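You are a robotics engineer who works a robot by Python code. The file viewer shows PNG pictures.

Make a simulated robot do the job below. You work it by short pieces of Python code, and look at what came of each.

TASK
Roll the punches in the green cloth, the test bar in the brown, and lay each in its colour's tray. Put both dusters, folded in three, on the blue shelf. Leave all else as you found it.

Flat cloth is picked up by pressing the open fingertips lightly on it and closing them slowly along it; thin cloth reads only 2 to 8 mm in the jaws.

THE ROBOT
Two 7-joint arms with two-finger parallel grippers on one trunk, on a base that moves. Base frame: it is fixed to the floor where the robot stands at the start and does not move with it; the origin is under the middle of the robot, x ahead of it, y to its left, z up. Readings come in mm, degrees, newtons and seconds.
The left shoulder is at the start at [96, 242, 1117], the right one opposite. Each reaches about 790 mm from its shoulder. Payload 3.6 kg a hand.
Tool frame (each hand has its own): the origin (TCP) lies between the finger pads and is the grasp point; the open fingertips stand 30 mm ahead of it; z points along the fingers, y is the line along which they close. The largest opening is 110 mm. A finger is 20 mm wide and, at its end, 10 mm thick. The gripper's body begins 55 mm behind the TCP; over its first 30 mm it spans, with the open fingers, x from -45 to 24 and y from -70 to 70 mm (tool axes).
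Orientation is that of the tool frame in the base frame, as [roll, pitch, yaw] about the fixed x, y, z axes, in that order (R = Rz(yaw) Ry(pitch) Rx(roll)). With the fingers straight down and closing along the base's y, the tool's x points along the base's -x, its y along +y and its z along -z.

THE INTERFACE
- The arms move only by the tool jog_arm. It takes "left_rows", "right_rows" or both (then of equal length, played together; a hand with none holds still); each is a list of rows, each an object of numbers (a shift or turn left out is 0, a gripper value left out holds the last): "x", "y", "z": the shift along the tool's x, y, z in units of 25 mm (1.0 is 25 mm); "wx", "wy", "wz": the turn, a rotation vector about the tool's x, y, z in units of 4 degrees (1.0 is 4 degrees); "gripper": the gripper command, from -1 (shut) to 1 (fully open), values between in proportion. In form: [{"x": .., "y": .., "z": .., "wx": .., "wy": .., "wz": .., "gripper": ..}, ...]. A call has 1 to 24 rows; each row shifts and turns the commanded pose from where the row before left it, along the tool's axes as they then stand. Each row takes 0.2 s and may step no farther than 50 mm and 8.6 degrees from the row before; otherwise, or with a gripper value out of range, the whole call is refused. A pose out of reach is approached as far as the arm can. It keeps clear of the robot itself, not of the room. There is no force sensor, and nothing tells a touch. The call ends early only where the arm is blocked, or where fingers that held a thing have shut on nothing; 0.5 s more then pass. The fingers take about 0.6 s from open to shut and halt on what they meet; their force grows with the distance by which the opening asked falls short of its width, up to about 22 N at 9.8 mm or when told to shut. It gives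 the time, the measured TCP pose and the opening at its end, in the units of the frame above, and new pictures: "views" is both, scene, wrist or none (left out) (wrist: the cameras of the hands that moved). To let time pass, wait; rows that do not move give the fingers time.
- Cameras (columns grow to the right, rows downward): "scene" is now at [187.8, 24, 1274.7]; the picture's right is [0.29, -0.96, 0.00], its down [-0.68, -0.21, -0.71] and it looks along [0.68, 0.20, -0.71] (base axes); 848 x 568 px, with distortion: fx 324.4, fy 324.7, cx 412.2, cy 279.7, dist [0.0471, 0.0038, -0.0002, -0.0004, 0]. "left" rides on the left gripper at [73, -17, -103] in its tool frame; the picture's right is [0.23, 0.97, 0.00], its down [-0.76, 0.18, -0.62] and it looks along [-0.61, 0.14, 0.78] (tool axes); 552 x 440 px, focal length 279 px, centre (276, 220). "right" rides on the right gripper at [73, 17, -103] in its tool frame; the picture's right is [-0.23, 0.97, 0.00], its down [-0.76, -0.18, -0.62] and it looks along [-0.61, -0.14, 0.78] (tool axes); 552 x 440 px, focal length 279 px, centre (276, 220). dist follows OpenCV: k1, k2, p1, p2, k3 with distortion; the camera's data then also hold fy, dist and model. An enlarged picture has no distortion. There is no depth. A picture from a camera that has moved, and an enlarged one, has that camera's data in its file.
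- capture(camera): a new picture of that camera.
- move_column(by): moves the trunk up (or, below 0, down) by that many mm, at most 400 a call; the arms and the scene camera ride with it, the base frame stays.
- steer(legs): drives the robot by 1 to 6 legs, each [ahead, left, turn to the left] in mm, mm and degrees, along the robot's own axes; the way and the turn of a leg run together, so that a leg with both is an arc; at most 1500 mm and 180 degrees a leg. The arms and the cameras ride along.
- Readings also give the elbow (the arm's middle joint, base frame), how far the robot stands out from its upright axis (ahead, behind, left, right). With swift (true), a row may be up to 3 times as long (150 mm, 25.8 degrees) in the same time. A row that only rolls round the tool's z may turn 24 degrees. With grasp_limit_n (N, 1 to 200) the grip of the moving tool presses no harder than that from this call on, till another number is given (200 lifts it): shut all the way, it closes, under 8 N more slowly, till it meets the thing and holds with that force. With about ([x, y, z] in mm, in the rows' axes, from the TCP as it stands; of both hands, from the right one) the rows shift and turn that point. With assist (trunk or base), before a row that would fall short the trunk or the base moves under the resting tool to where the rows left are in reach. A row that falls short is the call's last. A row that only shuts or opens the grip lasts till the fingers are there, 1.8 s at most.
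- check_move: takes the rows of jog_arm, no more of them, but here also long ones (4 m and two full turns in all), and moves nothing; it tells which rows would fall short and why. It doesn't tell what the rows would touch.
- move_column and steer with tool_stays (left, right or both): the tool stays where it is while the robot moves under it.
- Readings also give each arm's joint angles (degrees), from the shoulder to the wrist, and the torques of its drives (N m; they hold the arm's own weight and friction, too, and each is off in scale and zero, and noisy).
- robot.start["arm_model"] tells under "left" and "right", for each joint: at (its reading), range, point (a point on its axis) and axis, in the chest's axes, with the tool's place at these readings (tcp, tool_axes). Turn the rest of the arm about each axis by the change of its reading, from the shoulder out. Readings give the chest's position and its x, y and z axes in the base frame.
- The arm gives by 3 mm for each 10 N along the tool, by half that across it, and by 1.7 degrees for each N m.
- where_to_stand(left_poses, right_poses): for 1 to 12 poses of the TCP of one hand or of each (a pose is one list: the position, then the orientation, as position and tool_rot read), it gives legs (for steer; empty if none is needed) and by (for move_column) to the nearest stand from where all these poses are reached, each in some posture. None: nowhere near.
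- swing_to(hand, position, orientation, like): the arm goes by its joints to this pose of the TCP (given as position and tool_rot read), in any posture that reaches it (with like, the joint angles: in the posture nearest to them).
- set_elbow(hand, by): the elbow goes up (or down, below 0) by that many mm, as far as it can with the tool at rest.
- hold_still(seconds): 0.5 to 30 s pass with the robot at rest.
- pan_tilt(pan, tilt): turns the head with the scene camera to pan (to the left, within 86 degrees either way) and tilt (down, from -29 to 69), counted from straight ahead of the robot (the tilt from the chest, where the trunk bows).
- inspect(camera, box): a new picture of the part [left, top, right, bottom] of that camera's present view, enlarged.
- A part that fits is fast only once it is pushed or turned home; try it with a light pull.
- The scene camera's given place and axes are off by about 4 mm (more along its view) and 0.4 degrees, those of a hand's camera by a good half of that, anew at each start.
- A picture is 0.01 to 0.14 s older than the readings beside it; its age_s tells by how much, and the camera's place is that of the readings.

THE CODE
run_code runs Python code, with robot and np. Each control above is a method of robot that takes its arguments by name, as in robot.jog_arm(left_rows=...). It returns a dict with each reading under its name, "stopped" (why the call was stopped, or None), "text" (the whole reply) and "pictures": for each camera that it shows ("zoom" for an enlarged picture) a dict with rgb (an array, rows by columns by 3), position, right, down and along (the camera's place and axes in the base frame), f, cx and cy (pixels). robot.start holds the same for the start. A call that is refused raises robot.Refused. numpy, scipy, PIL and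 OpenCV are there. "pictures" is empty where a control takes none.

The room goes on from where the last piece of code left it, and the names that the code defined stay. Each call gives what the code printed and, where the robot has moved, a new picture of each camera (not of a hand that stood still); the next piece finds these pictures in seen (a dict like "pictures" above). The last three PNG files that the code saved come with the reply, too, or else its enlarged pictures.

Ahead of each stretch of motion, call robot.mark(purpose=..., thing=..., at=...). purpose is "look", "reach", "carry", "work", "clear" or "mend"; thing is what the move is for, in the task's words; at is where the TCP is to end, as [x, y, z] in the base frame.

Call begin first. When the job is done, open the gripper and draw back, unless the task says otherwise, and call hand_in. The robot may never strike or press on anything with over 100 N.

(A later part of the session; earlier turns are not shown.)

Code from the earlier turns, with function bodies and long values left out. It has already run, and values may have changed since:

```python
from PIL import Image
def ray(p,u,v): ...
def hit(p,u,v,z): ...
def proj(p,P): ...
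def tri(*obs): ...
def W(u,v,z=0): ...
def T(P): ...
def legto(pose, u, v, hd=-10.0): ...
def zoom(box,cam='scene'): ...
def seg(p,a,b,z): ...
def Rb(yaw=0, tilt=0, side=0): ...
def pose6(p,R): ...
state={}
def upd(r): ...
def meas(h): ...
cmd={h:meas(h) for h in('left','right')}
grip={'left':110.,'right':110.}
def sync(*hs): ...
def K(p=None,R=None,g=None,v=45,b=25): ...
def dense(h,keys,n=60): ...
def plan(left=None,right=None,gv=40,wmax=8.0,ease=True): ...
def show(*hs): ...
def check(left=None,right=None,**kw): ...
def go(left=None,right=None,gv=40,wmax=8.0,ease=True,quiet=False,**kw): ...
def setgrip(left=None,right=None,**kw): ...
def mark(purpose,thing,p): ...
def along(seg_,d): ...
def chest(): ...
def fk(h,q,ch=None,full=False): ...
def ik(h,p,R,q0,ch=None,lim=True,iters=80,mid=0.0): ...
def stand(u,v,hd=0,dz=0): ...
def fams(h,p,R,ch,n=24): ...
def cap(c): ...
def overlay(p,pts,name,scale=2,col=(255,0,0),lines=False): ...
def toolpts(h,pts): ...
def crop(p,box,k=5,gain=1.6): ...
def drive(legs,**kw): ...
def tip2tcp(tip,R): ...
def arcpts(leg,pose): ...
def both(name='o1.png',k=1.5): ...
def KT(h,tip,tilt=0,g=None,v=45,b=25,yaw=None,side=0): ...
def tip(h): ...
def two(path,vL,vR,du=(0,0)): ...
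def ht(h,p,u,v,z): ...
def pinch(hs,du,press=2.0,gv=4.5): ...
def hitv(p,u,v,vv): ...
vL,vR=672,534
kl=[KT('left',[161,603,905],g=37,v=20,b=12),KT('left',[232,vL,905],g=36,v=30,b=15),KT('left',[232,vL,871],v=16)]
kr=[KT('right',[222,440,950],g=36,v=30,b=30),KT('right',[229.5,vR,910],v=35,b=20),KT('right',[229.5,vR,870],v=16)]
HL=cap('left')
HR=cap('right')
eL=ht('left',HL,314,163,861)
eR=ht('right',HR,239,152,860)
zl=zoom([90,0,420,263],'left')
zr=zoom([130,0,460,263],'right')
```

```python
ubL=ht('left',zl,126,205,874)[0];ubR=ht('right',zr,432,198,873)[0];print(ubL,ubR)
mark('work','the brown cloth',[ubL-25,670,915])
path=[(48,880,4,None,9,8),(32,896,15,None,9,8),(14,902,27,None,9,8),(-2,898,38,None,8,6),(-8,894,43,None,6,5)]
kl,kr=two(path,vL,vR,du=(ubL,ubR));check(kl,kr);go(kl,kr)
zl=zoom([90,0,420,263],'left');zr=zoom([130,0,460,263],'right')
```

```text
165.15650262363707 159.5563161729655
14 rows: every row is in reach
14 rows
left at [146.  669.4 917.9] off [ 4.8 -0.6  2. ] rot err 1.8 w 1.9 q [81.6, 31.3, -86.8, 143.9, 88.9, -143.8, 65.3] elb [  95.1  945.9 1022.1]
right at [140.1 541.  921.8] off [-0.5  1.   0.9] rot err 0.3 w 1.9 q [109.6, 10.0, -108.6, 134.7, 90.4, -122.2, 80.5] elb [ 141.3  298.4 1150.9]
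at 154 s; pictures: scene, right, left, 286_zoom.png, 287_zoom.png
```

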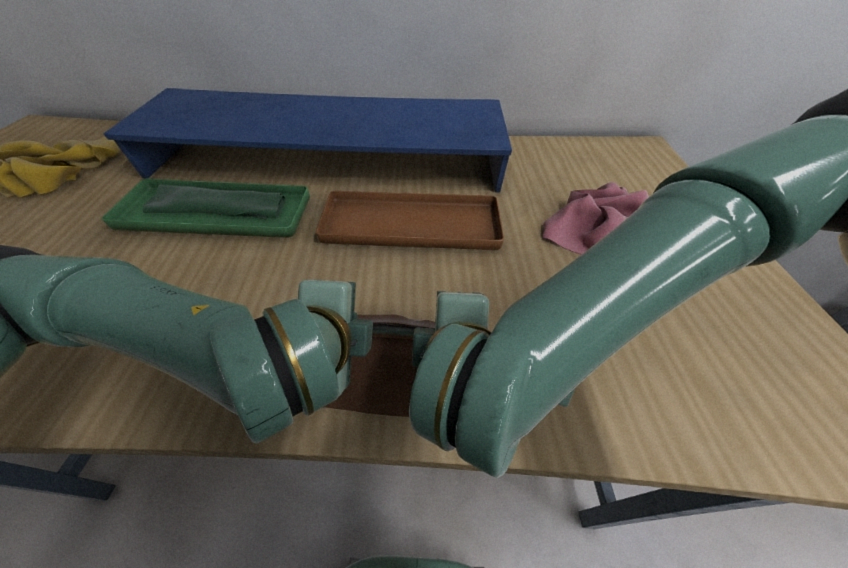

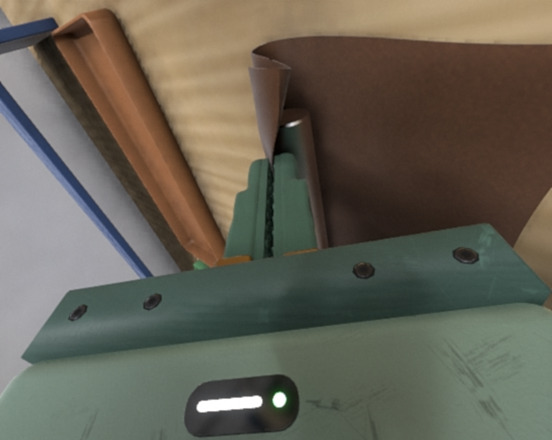

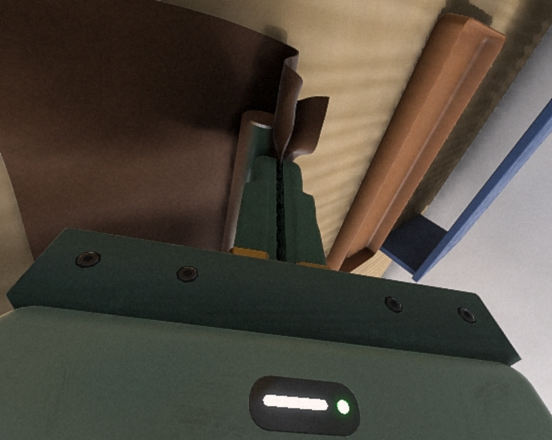

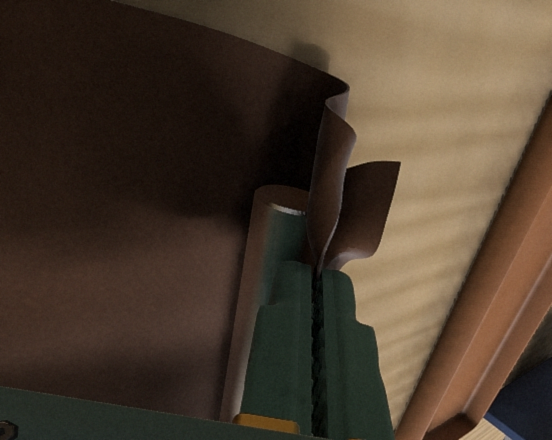

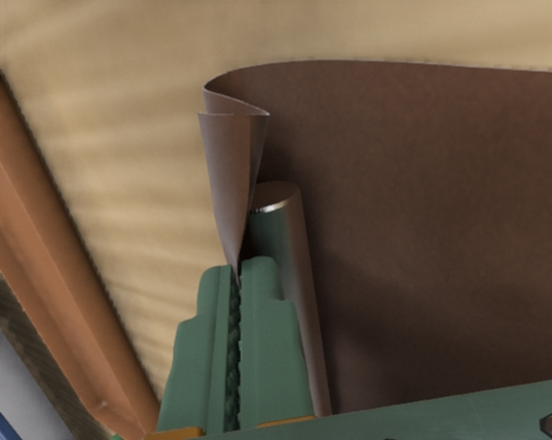

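```python
sync('left')
path=[(-15,895,33,None,6,5),(-25,888,24,None,6,5)]
kl,kr=two(path,vL,vR,du=(ubL,ubR));check(kl,kr);go(kl,kr,wmax=5)
zl=zoom([130,0,460,263],'left');zr=zoom([90,0,420,263],'right');zw=zoom([290,270,510,417])
```

```text
4 rows: every row is in reach
5 rows
left at [132.  669.8 915.6] off [-0.5 -0.2  0.2] rot err 0.2 w 1.9 q [84.0, 32.4, -80.3, 139.0, 105.7, -134.7, 57.4] elb [  96.3  951.3 1038. ]
right at [131.6 540.6 920.8] off [-0.2  0.6  0.4] rot err 0.1 w 1.9 q [105.6, 16.2, -98.3, 129.2, 102.5, -112.1, 61.6] elb [ 137.7  266.3 1135. ]
at 155 s; pictures: scene, right, left, 291_zoom.png, 292_zoom.png, 293_zoom.png
```

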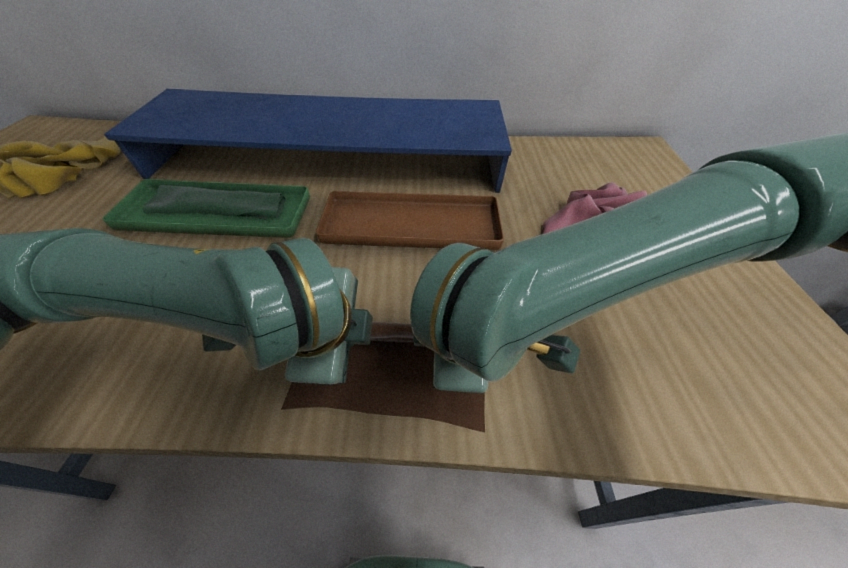

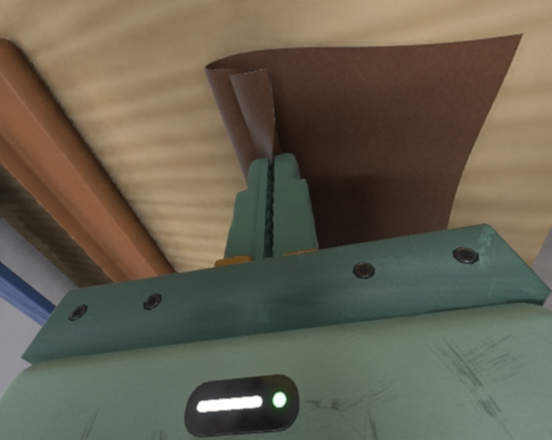

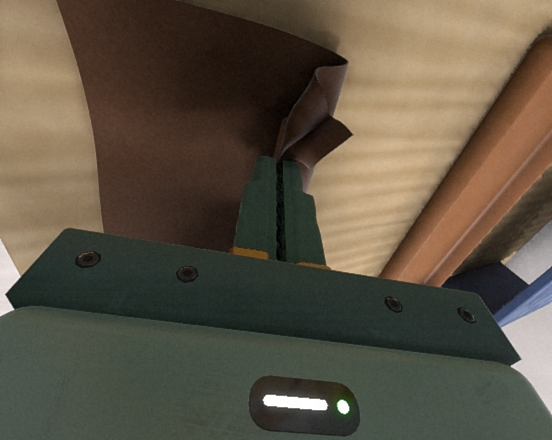

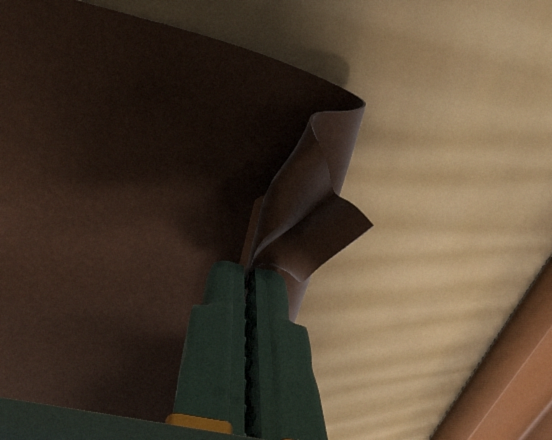

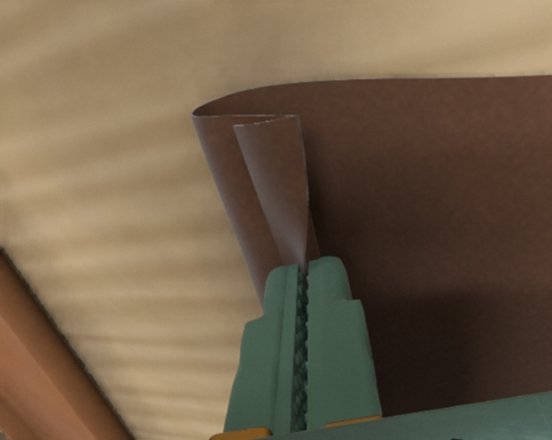

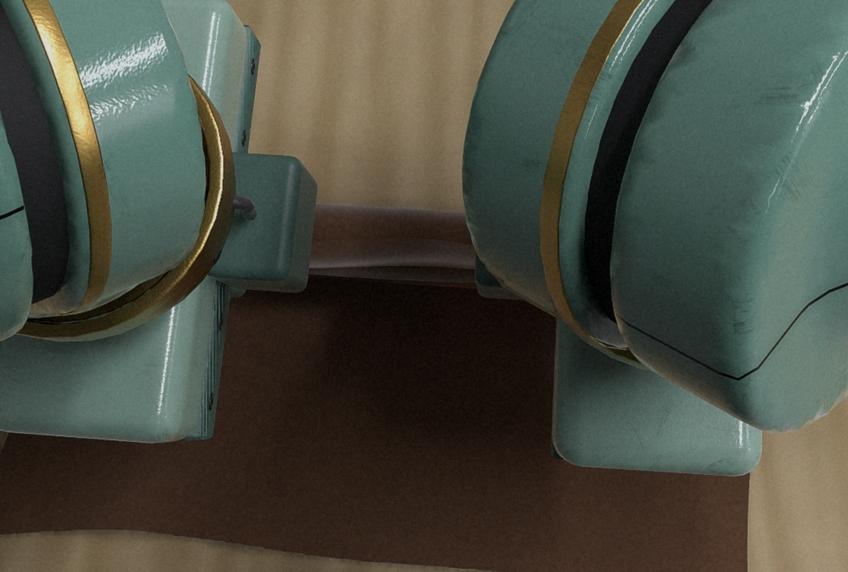

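```python
mark('clear','the brown cloth',[90,670,920])
path=[(-31,886,23,15,6,0),(-52,904,12,26,14,12),(-80,900,3,36,20,12)]
kl,kr=two(path,vL,vR,du=(ubL,ubR))
kl.append(KT('left',[75,677,872],0,36,16));kr.append(KT('right',[68,539,869],0,36,16))
check(kl,kr);go(kl,kr,gv=8)
HL=cap('left');HR=cap('right');both();zw=zoom([270,280,510,441]);Image.fromarray(zw['rgb']).save('o2.png')
```

```text
7 rows: every row is in reach
8 rows
left at [ 79.3 675.5 902.4] off [-0.2  0.5  0.4] rot err 0.2 w 35.8 q [84.0, 33.9, -77.9, 135.4, 125.8, -127.6, 53.2] elb [  94.   959.2 1037.9]
right at [ 77.1 544.7 905.1] off [-0.4 -0.3  1.1] rot err 0.2 w 35.8 q [101.2, 16.9, -93.8, 125.0, 120.1, -105.7, 52.5] elb [ 138.6  262.3 1111.1]
at 158 s; pictures: scene, right, left, o1.png, o2.png
```

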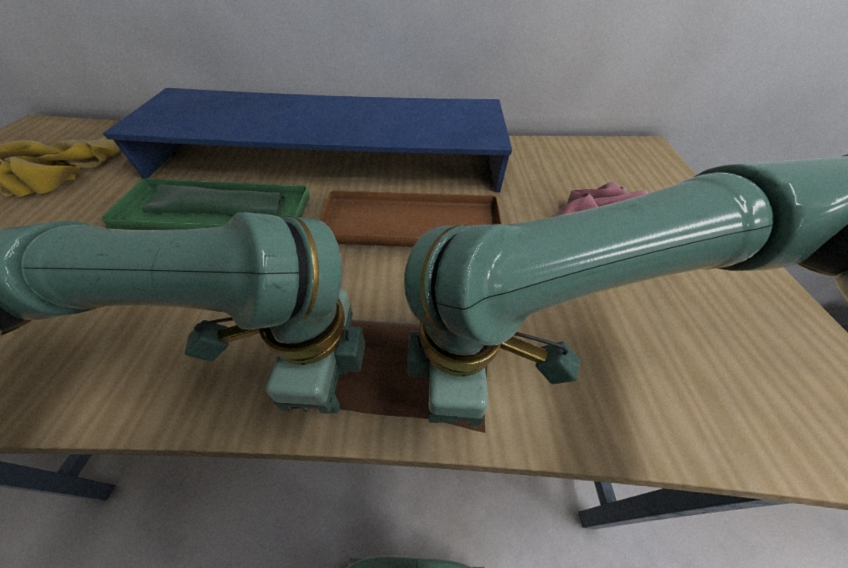

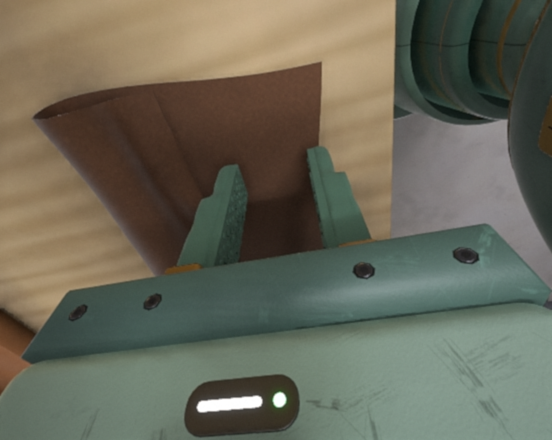

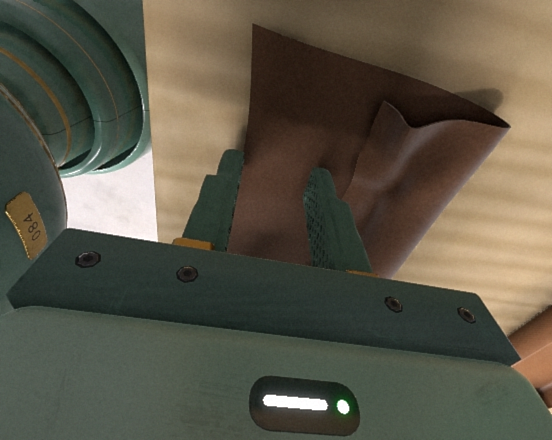

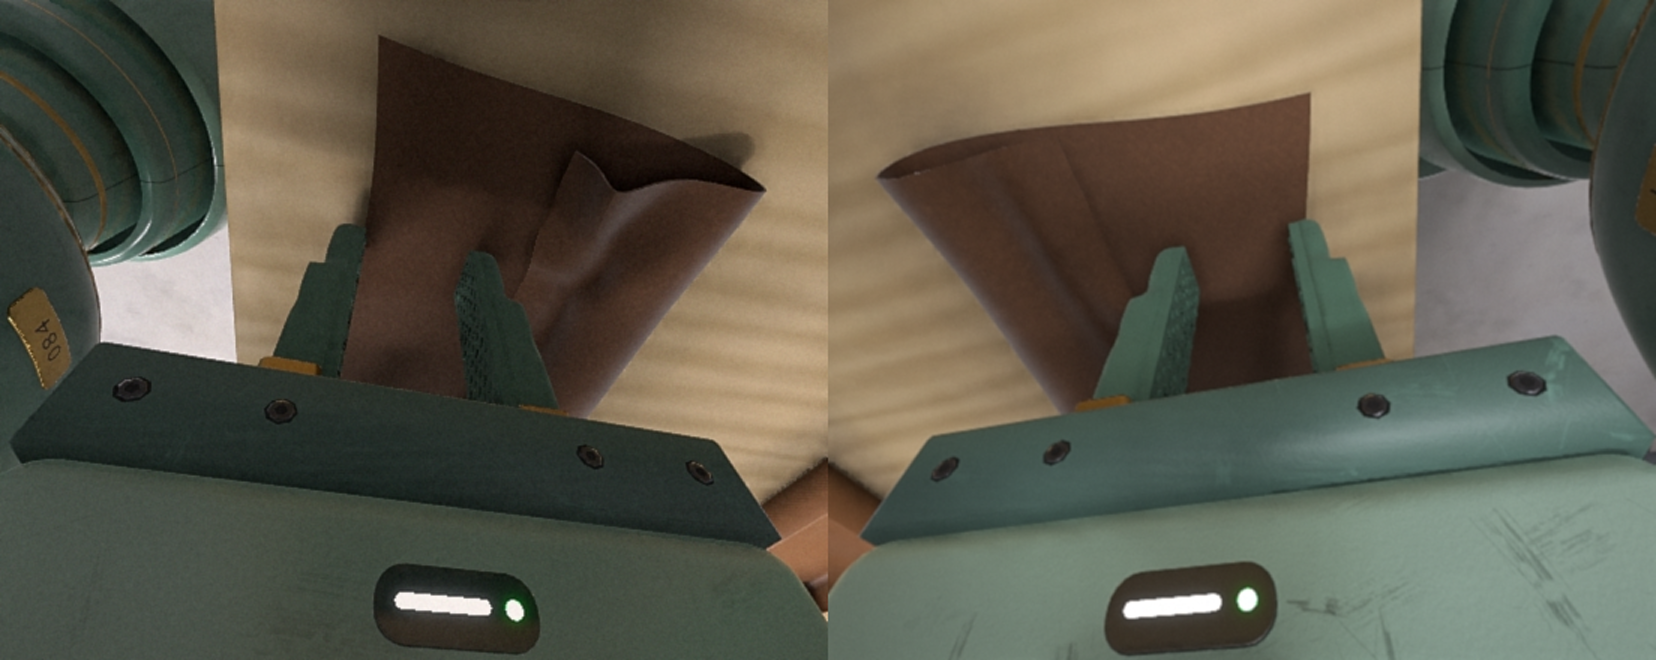

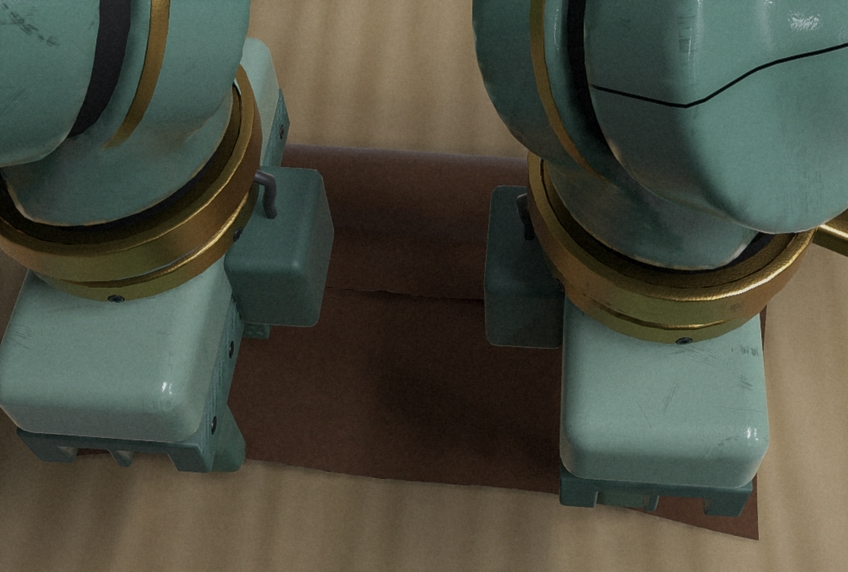

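```python
vL,vR=677,539
eL=ht('left',HL,246,152,862);eR=ht('right',HR,319,143,859);print(eL,eR)
print('flap edge',T(hit(zw,400,293,863)),'bar far',T(hit(zw,400,153,884)),ht('left',HL,440,205,882),ht('right',HR,110,212,882))
mark('work','the near edge of the brown cloth',[95,675,889])
go([KT('left',[eL[0]+3+18,vL,859.6],v=6)],[KT('right',[eR[0]+4+18,vR,856.6],v=6)])
print(tip('left'),tip('right'))
pinch(('left','right'),((13,0),(13,0)))
zl=zoom([170,0,530,287],'left');zr=zoom([20,0,380,287],'right');print(tip('left'),tip('right'))
```

```text
[ 57.3 681.3 862. ] [ 42.7 531.4 859. ]
flap edge [115.8 619.8 863. ] bar far [164.6 623.8 884. ] [165.9 682.  882. ] [159.5 532.8 882. ]
4 rows
left at [ 81.8 675.5 891.9] off [-1.   0.5  2.3] rot err 0.1 w 35.8 q [81.9, 34.0, -78.1, 134.6, 123.3, -127.4, 51.7] elb [  90.8  959.7 1029.2]
right at [ 73.6 544.9 894. ] off [-0.6 -0.1  2.4] rot err 0.3 w 35.8 q [99.7, 16.7, -94.9, 125.2, 117.8, -105.2, 52.8] elb [ 138.4  263.2 1103. ]
[ 77.4 677.5 861.9] [ 64.2 538.9 859. ]
8 rows
left at [ 95.6 674.8 892.2] off [-0.3 -0.2  2.3] rot err 0.5 w 1.9 q [80.6, 33.7, -76.2, 131.5, 124.0, -128.8, 49.2] elb [  88.8  958.3 1024.8]
right at [ 86.1 545.3 894.1] off [-1.1  0.3  2.1] rot err 0.3 w 2.0 q [99.2, 17.4, -94.4, 123.0, 117.9, -105.2, 49.9] elb [ 137.   259.8 1101.1]
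[ 90.9 676.8 862.2] [ 76.6 539.4 859.1]
at 161 s; pictures: scene, right, left, 303_zoom.png, 304_zoom.png
```

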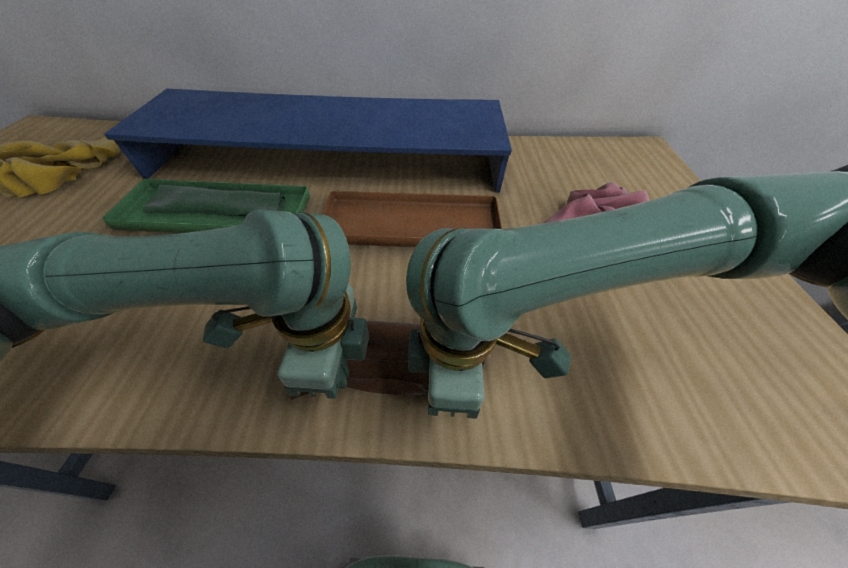

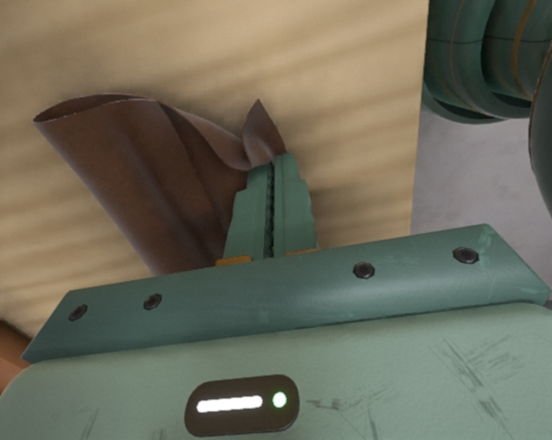

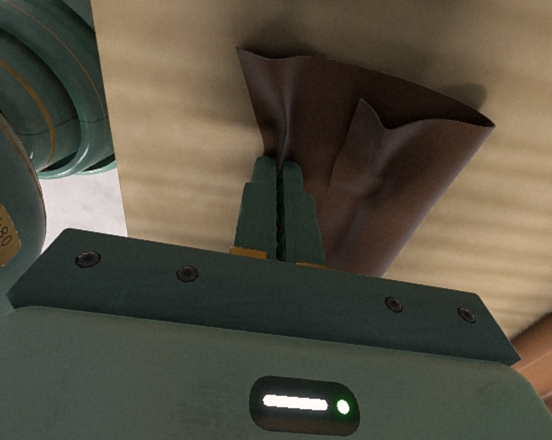

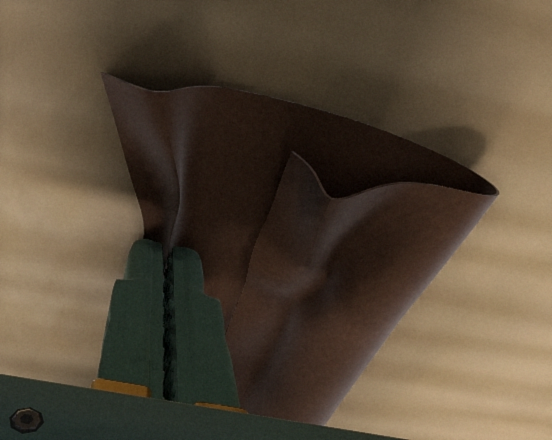

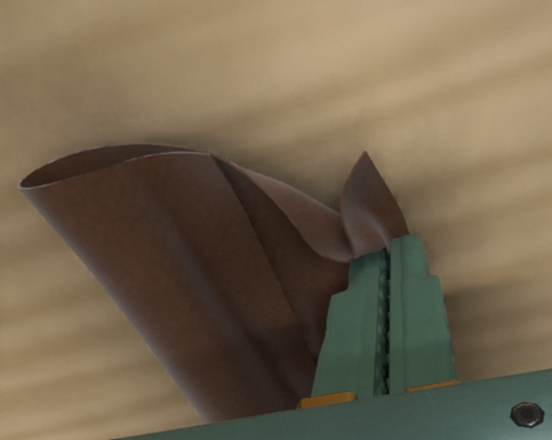

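```python
mark('work','the brown cloth',[195,675,915])
kl,_=two([(99,884,0,None,10,10),(122,907,-3,None,11,12),(150,911,-8,None,11,12),(172,902,-14,None,9,8),(187,888,-20,None,8,8)],vL,vR)
_,kr=two([(86,886,0,None,10,10),(112,912,-3,None,11,12),(146,918,-8,None,11,12),(174,905,-14,None,9,8),(190,886,-20,None,8,8)],vL,vR)
check(kl,kr);go(kl,kr)
zl=zoom([90,0,420,263],'left');zr=zoom([130,0,460,263],'right');zw=zoom([290,260,510,407])
```

```text
18 rows: every row is in reach
18 rows
left at [201.6 674.8 916.3] off [-0.2 -0.2  0.1] rot err 0.1 w 1.9 q [88.4, 25.9, -75.5, 92.9, 147.9, -136.1, 28.7] elb [ 117.2  919.5 1057.2]
right at [209.7 544.9 920.5] off [-0.1 -0.1  1.3] rot err 0.3 w 2.0 q [99.5, 12.4, -89.9, 81.1, 146.0, -118.5, 20.7] elb [ 141.3  287.2 1105.9]
at 165 s; pictures: scene, right, left, 308_zoom.png, 309_zoom.png, 310_zoom.png
```

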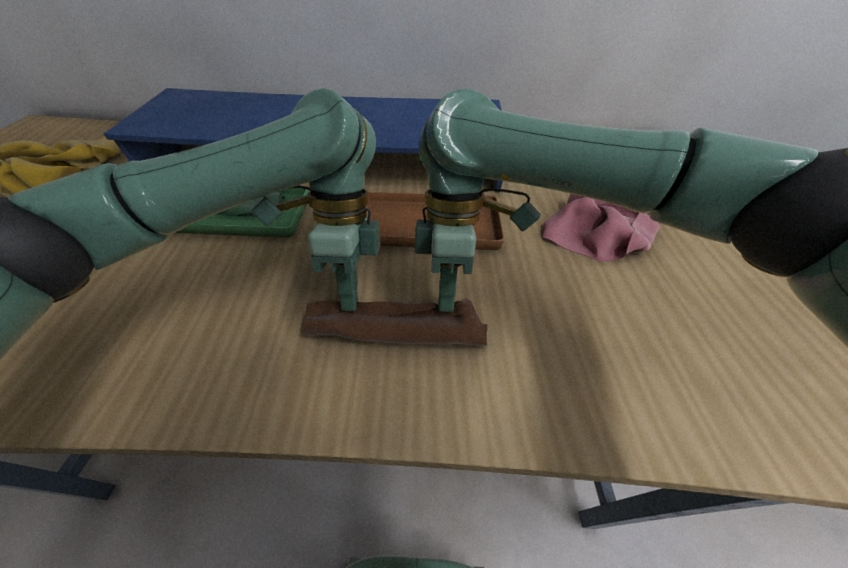

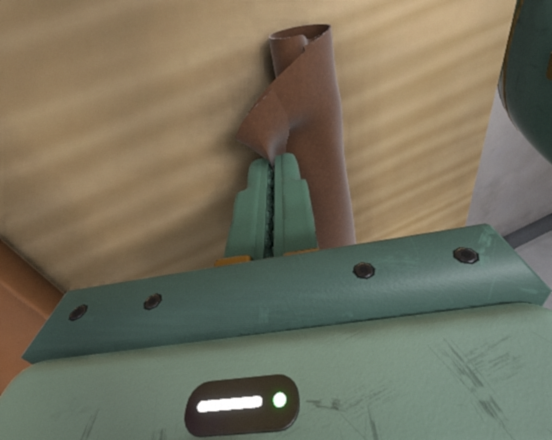

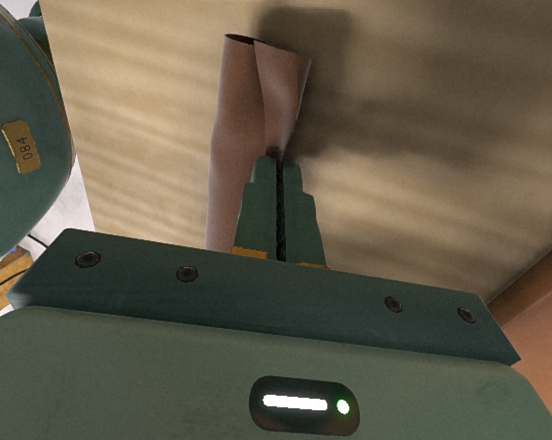

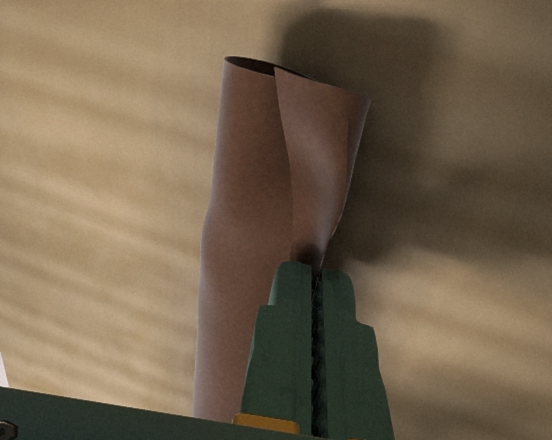

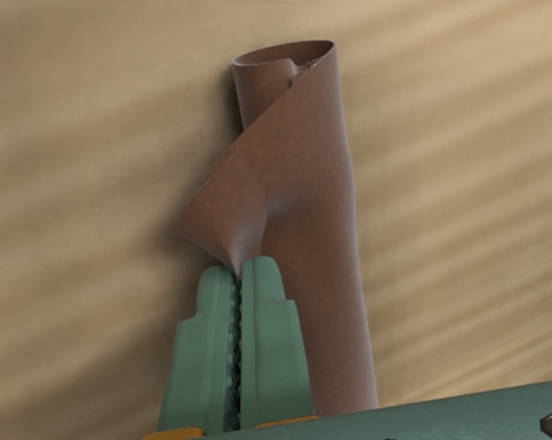

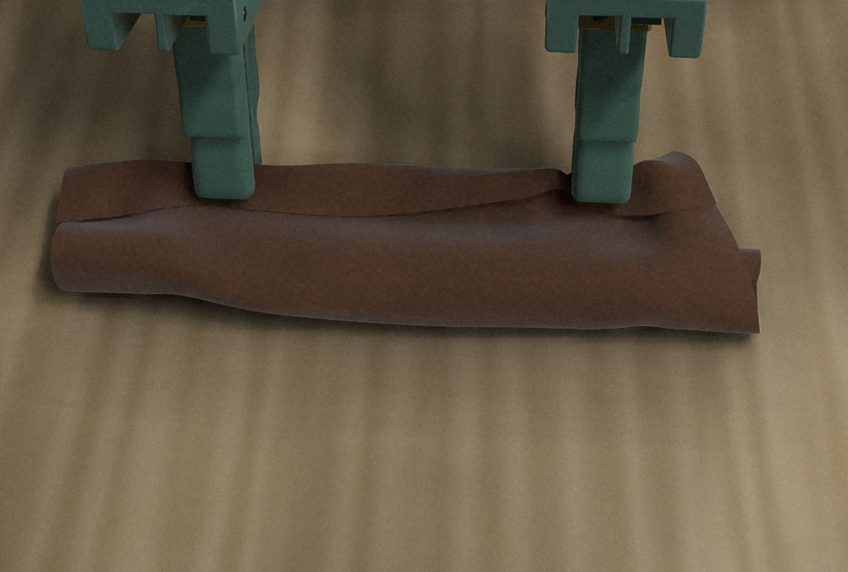

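```python
print(T(hit(zw,400,324,866)),T(hit(zw,120,293,866)),T(hit(zw,700,330,866)),ht('left',zl,197,380,878),ht('right',zr,372,370,878))
go([KT('left',[198,vL,876],-26,v=7)],[KT('right',[200,vR,874],-26,v=7)])
mark('clear','the brown cloth',[175,601,935])
kl=[KT('left',[195,vL,878],-26,g=16,v=8,b=0),KT('left',[216,vL,908],-20,g=30,v=18,b=15),KT('left',[172,604,915],-10,g=62,v=25)]
kr=[KT('right',[197,vR,876],-26,g=16,v=8,b=0),KT('right',[218,vR-8,908],-20,g=30,v=18,b=15),KT('right',[190,385,945],0,g=36,v=40)]
check(kl,kr);go(kl,kr,gv=14)
zl=zoom([110,0,440,263],'left');zr=zoom([190,130,370,273],'right');zw=zoom([290,260,510,407])
```

```text
[143.3 608.3 866. ] [150.6 712.  866. ] [146.6 500.5 866. ] [143.2 608.3 878. ] [144.3 602.9 878. ]
4 rows
left at [215.9 675.  902.5] off [ 0.2 -0.  -0.5] rot err 0.1 w 1.9 q [88.4, 22.8, -77.6, 82.8, 152.5, -138.7, 24.8] elb [ 122.1  903.  1055.1]
right at [222.8 545.  906.2] off [0.2 0.  0.2] rot err 0.1 w 2.0 q [97.8, 8.9, -91.2, 70.1, 152.4, -123.1, 16.4] elb [ 142.9  306.6 1094.8]
8 rows: every row is in reach
9 rows
left at [181.5 601.8 944.3] off [-0.3 -0.2 -0.2] rot err 0.3 w 61.7 q [91.9, 17.1, -75.6, 98.4, 140.1, -131.4, 38.6] elb [ 133.5  873.7 1072.9]
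right at [199.5 391.  981.1] off [0.  0.  1.1] rot err 0.2 w 36.9 q [105.3, 43.6, -84.2, 113.7, 135.4, -118.8, 22.0] elb [  76.4  131.5 1137. ]
at 169 s; pictures: scene, right, left, 315_zoom.png, 316_zoom.png, 317_zoom.png
```

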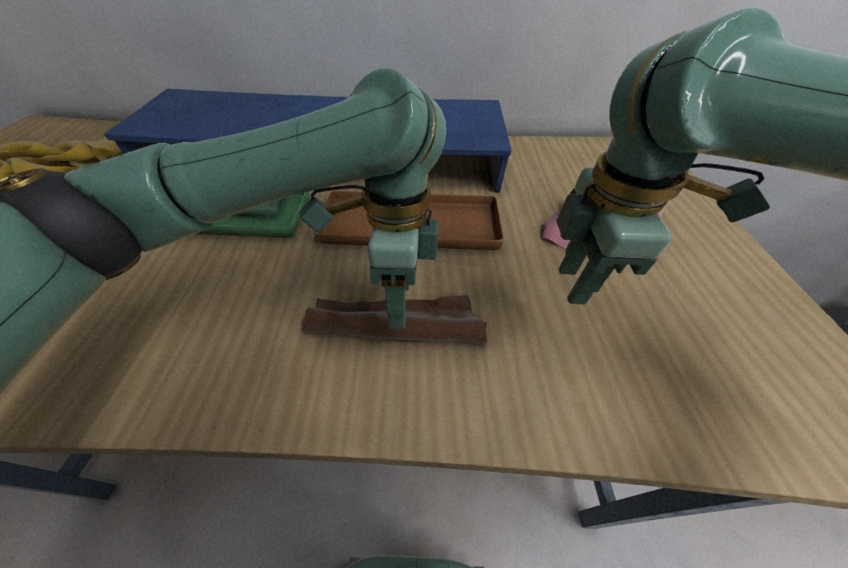

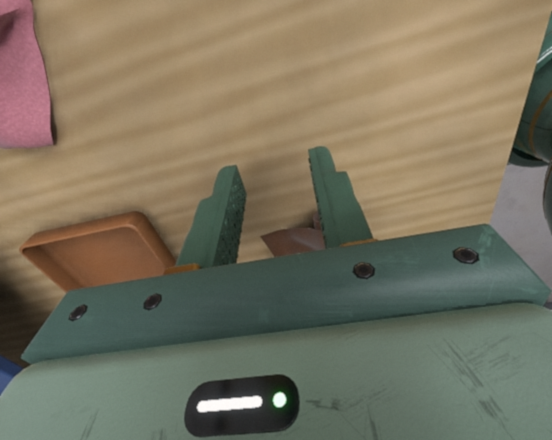

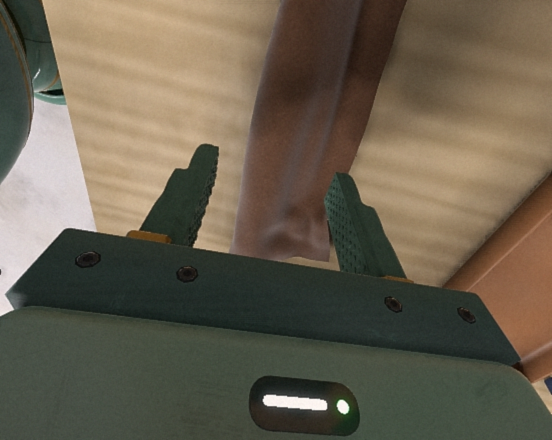

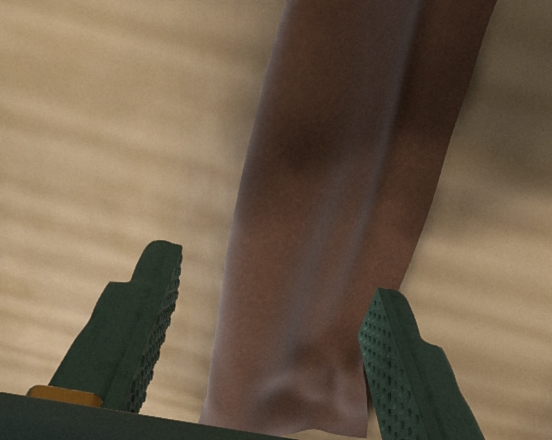

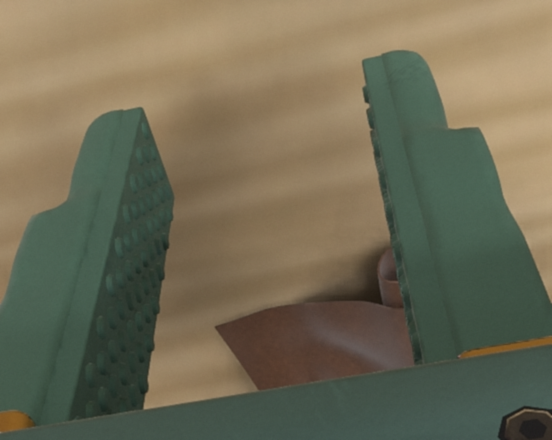

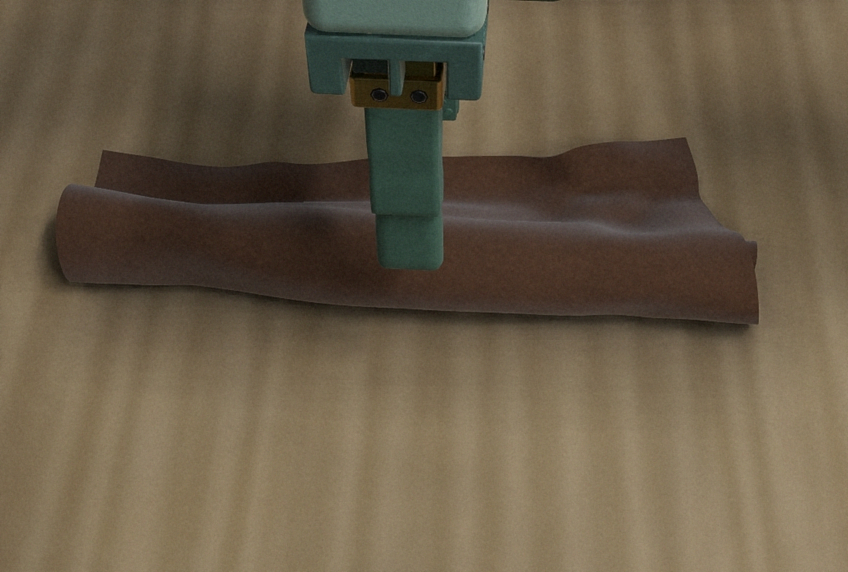

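```python
print(ht('left',zl,235,200,874),ht('left',zl,372,200,878),ht('left',zl,433,200,861),T(hit(zw,400,308,866)),T(hit(zw,500,220,885)))
print('ends',T(hit(zw,60,235,875)),T(hit(zw,757,285,875)))
mark('reach','the brown roll',[171,601,898])
go(left=[KT('left',[167.5,603,893],0,g=54,v=16,b=6),KT('left',[167.5,603,868.3],0,g=52,v=10)])
go(left=[K(None,None,20,b=0),K(None,None,0)],gv=10,ease=False)
zl=zoom([110,20,440,283],'left');zw=zoom([290,260,510,407])
```

```text
[145.4 613.4 874. ] [194.5 628.2 878. ] [217.9 629.4 861. ] [149.6 608.8 866. ] [177.2 573.7 885. ]
ends [168.5 737.  875. ] [160.7 480.  875. ]
5 rows
left at [171.4 600.9 898.2] off [-0.6 -0.1 -0.1] rot err 0.2 w 53.7 q [83.9, 18.4, -75.6, 108.1, 122.4, -129.2, 41.5] elb [ 121.9  880.8 1029.9]
6 rows
left at [172.1 600.6 898.4] off [ 0.1 -0.4  0.1] rot err 0.4 w 27.2 q [84.0, 18.3, -75.6, 107.7, 122.7, -129.2, 41.2] elb [ 123.1  880.  1030.9]
at 172 s; pictures: scene, left, 321_zoom.png, 322_zoom.png
```

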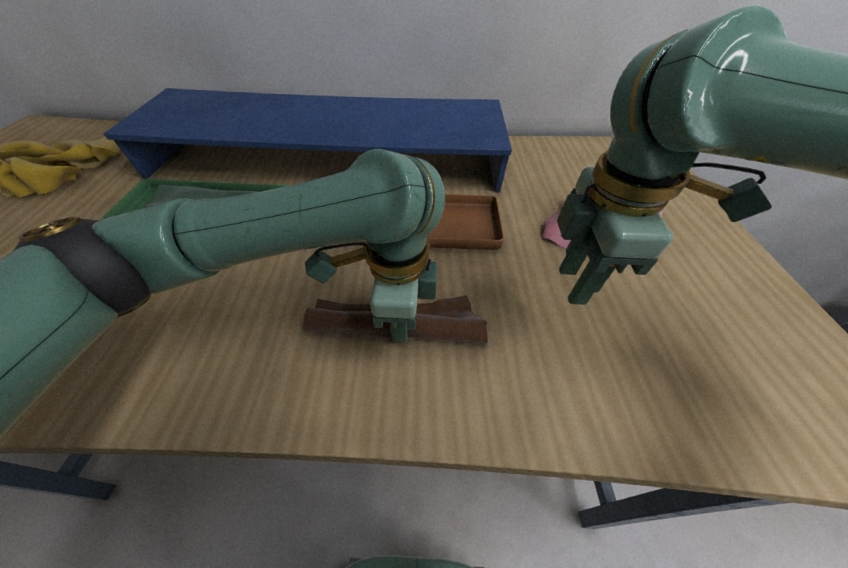

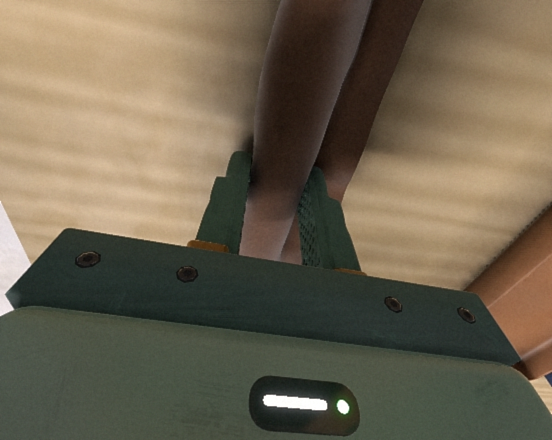

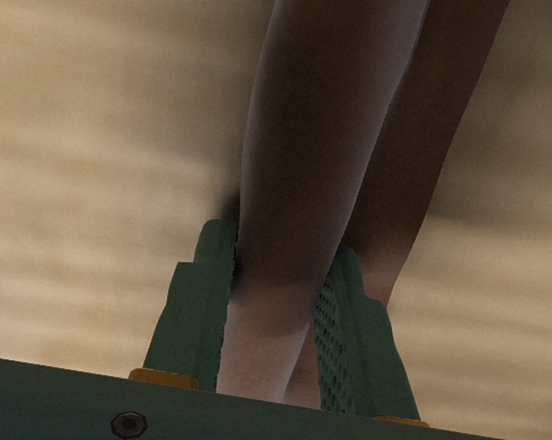

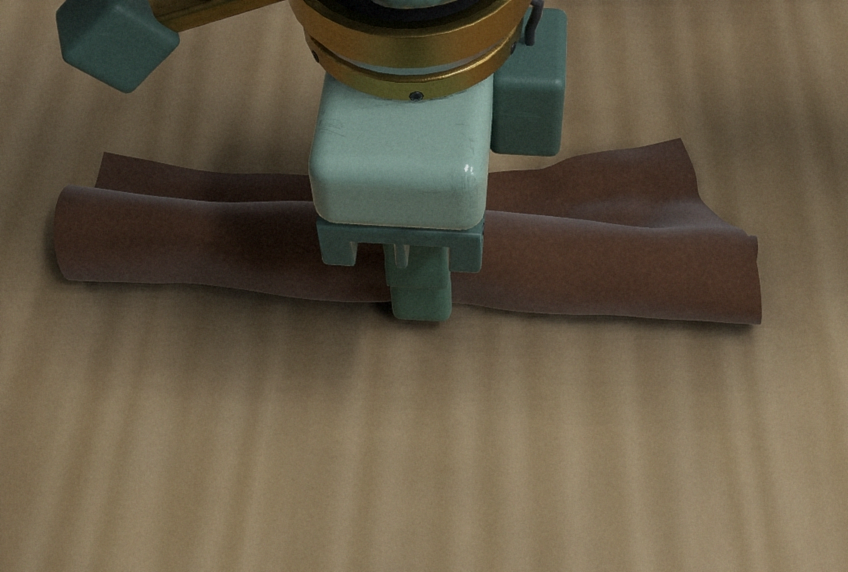

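```python
mark('carry','the brown roll',[415,593,900])
ks=[KT('left',[170,603,905],0,v=10,b=20),KT('left',[290,598,915],0,yaw=-89.5,v=30,b=25),KT('left',[335,596,898],2,yaw=-88.7,v=18,b=12),KT('left',[380,595,895],6,yaw=-88.7,v=14,b=8),KT('left',[402,595,882],12,yaw=-88.7,v=8,b=6),KT('left',[416,595,875],17,yaw=-88.7,v=6)]
a=check(ks)
if 'every row' in a['text']:
    go(left=ks);print(tip('left'))
    zc=zoom([300,160,520,307]);zl=zoom([70,0,480,327],'left');zr=zoom([0,170,220,345],'right')
```

```text
20 rows: every row is in reach
20 rows
left at [410.5 592.8 902.3] off [-1.2 -0.2 -1.4] rot err 0.4 w 27.1 q [86.5, -1.3, -62.0, 50.3, 81.8, -107.4, -10.5] elb [ 134.2  776.3 1047.8]
[414.6 594.9 873.6]
at 177 s; pictures: scene, left, 326_zoom.png, 327_zoom.png, 328_zoom.png
```

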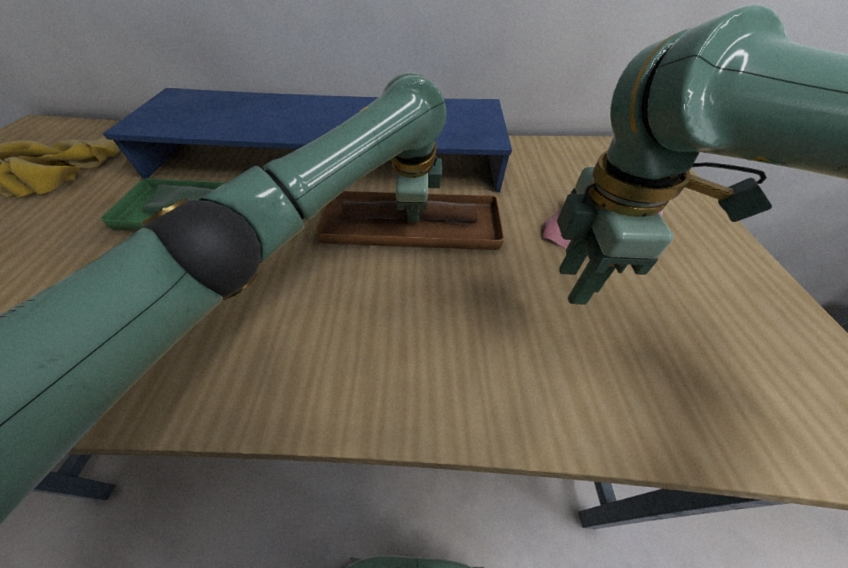

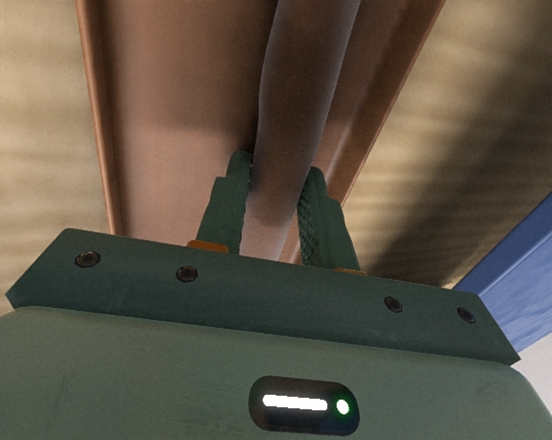

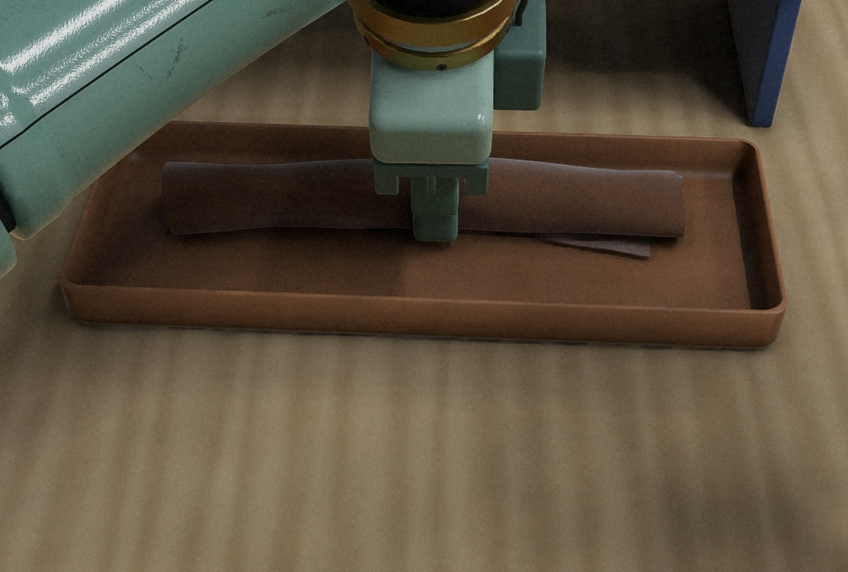

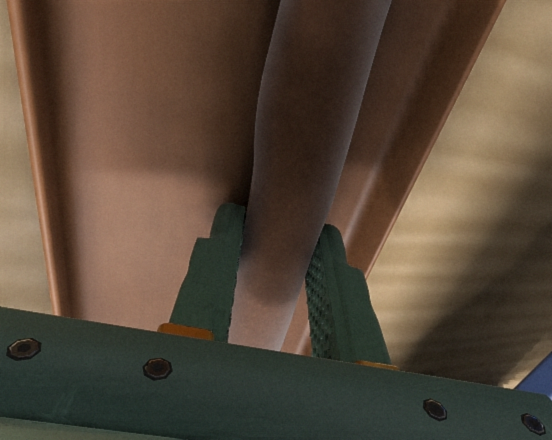

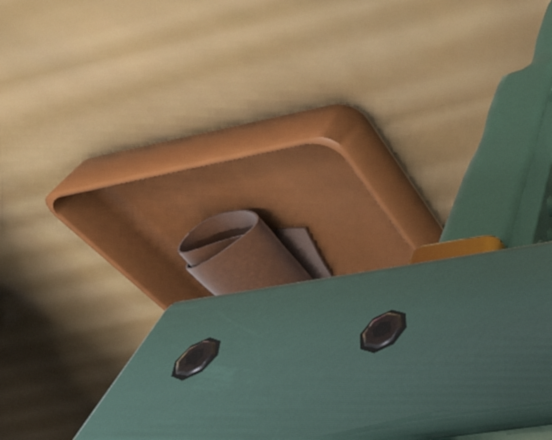

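```python
go(left=[KT('left',[419,595,870],17,yaw=-88.7,v=5)]);print(tip('left'),state['left_joint torques'])
off=meas('left')[0][2]-cmd['left'][0][2]
if off<0.3:
    go(left=[KT('left',[419.5,595,868],17,yaw=-88.7,v=5)]);print(tip('left'),state['left_joint torques'])
mark('clear','the brown roll',[380,640,980])
grip['left']=28
go(left=[K(cmd['left'][0]+[0,0,1.5],None,38)],gv=3.5,ease=False)
zc=zoom([300,160,520,307]);zl=zoom([110,20,440,283],'left');zr=zoom([0,170,220,345],'right')
```

```text
2 rows
left at [412.8 592.2 901.2] off [-1.9 -0.8  2.5] rot err 0.3 w 27.1 q [86.7, -2.0, -62.0, 48.5, 81.2, -106.2, -11.8] elb [ 134.   772.2 1049.8]
[417.  594.3 872.5] [19.33, -0.54, 4.9, 2.46, -0.08, 0.24, 0.07]
3 rows
left at [413.6 592.4 899.9] off [-1.1 -0.6 -0.3] rot err 0.4 w 38.1 q [86.7, -2.1, -62.0, 48.1, 81.0, -106.0, -12.1] elb [ 134.1  771.  1048.9]
at 179 s; pictures: scene, left, 332_zoom.png, 333_zoom.png, 334_zoom.png
```

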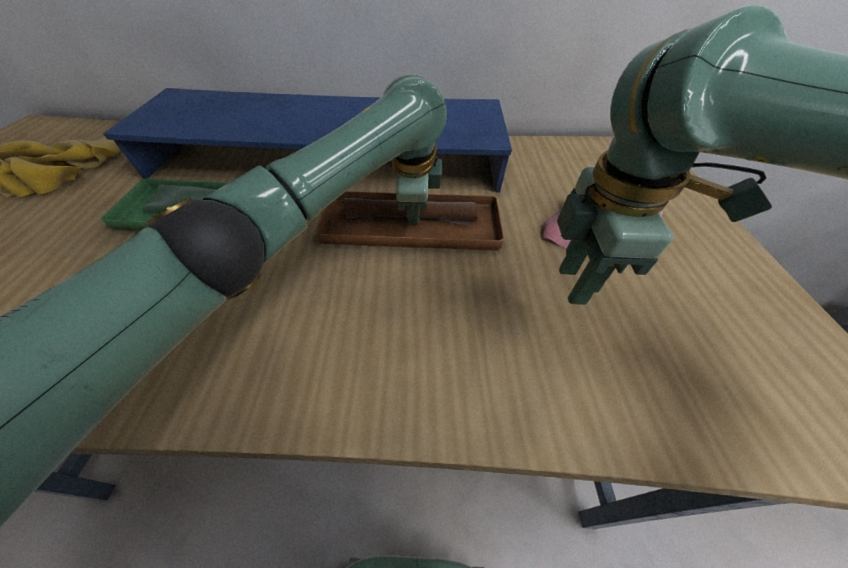

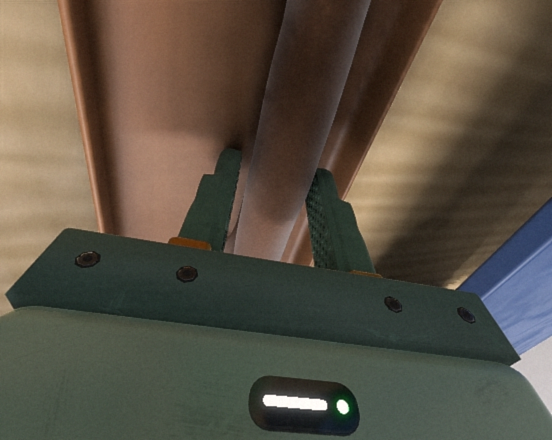

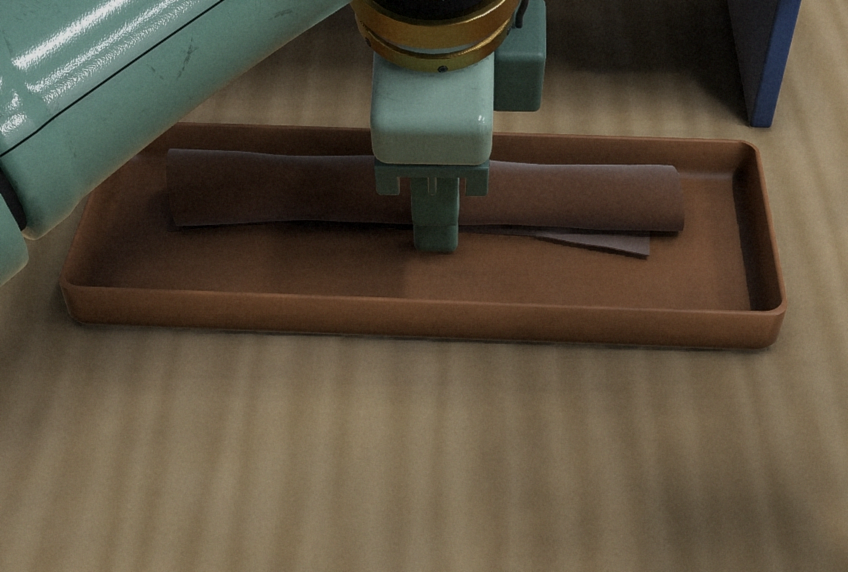

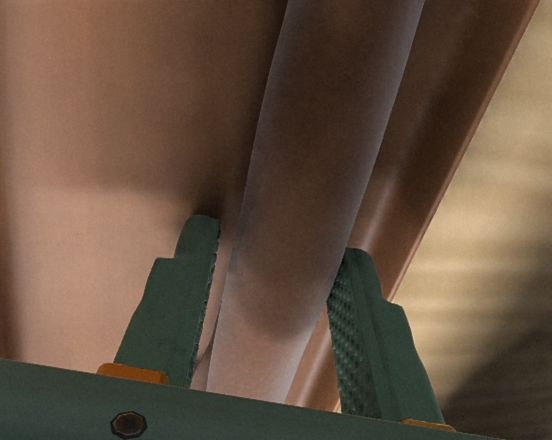

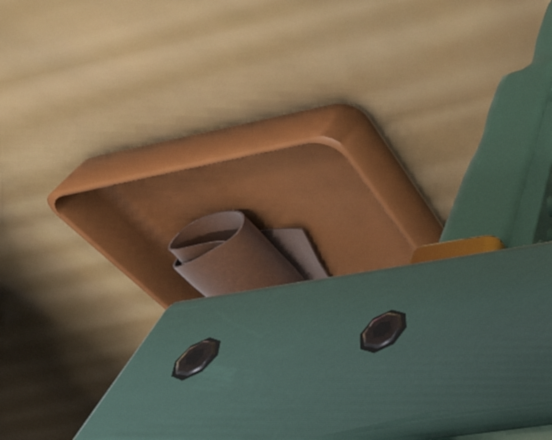

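```python
t0=tip('left');print(t0)
go(left=[KT('left',[t0[0]-13,595,t0[2]+9],17,yaw=-88.7,v=4,b=3),KT('left',[t0[0]-18,595,t0[2]+35],16,g=46,yaw=-88.7,v=9,b=10),KT('left',[350,660,960],8,yaw=-89,v=30)])
zc=zoom([300,160,520,307]);zl=zoom([150,20,480,283],'left');zr=zoom([0,170,220,345],'right')
```

```text
[417.7 594.5 871.2]
12 rows
left at [348.8 657.4 989.5] off [-1.5 -0.6 -0.2] rot err 0.3 w 46.5 q [92.1, 13.6, -60.9, 72.8, 116.5, -136.4, 13.3] elb [ 137.2  857.1 1079. ]
at 183 s; pictures: scene, left, 337_zoom.png, 338_zoom.png, 339_zoom.png
```

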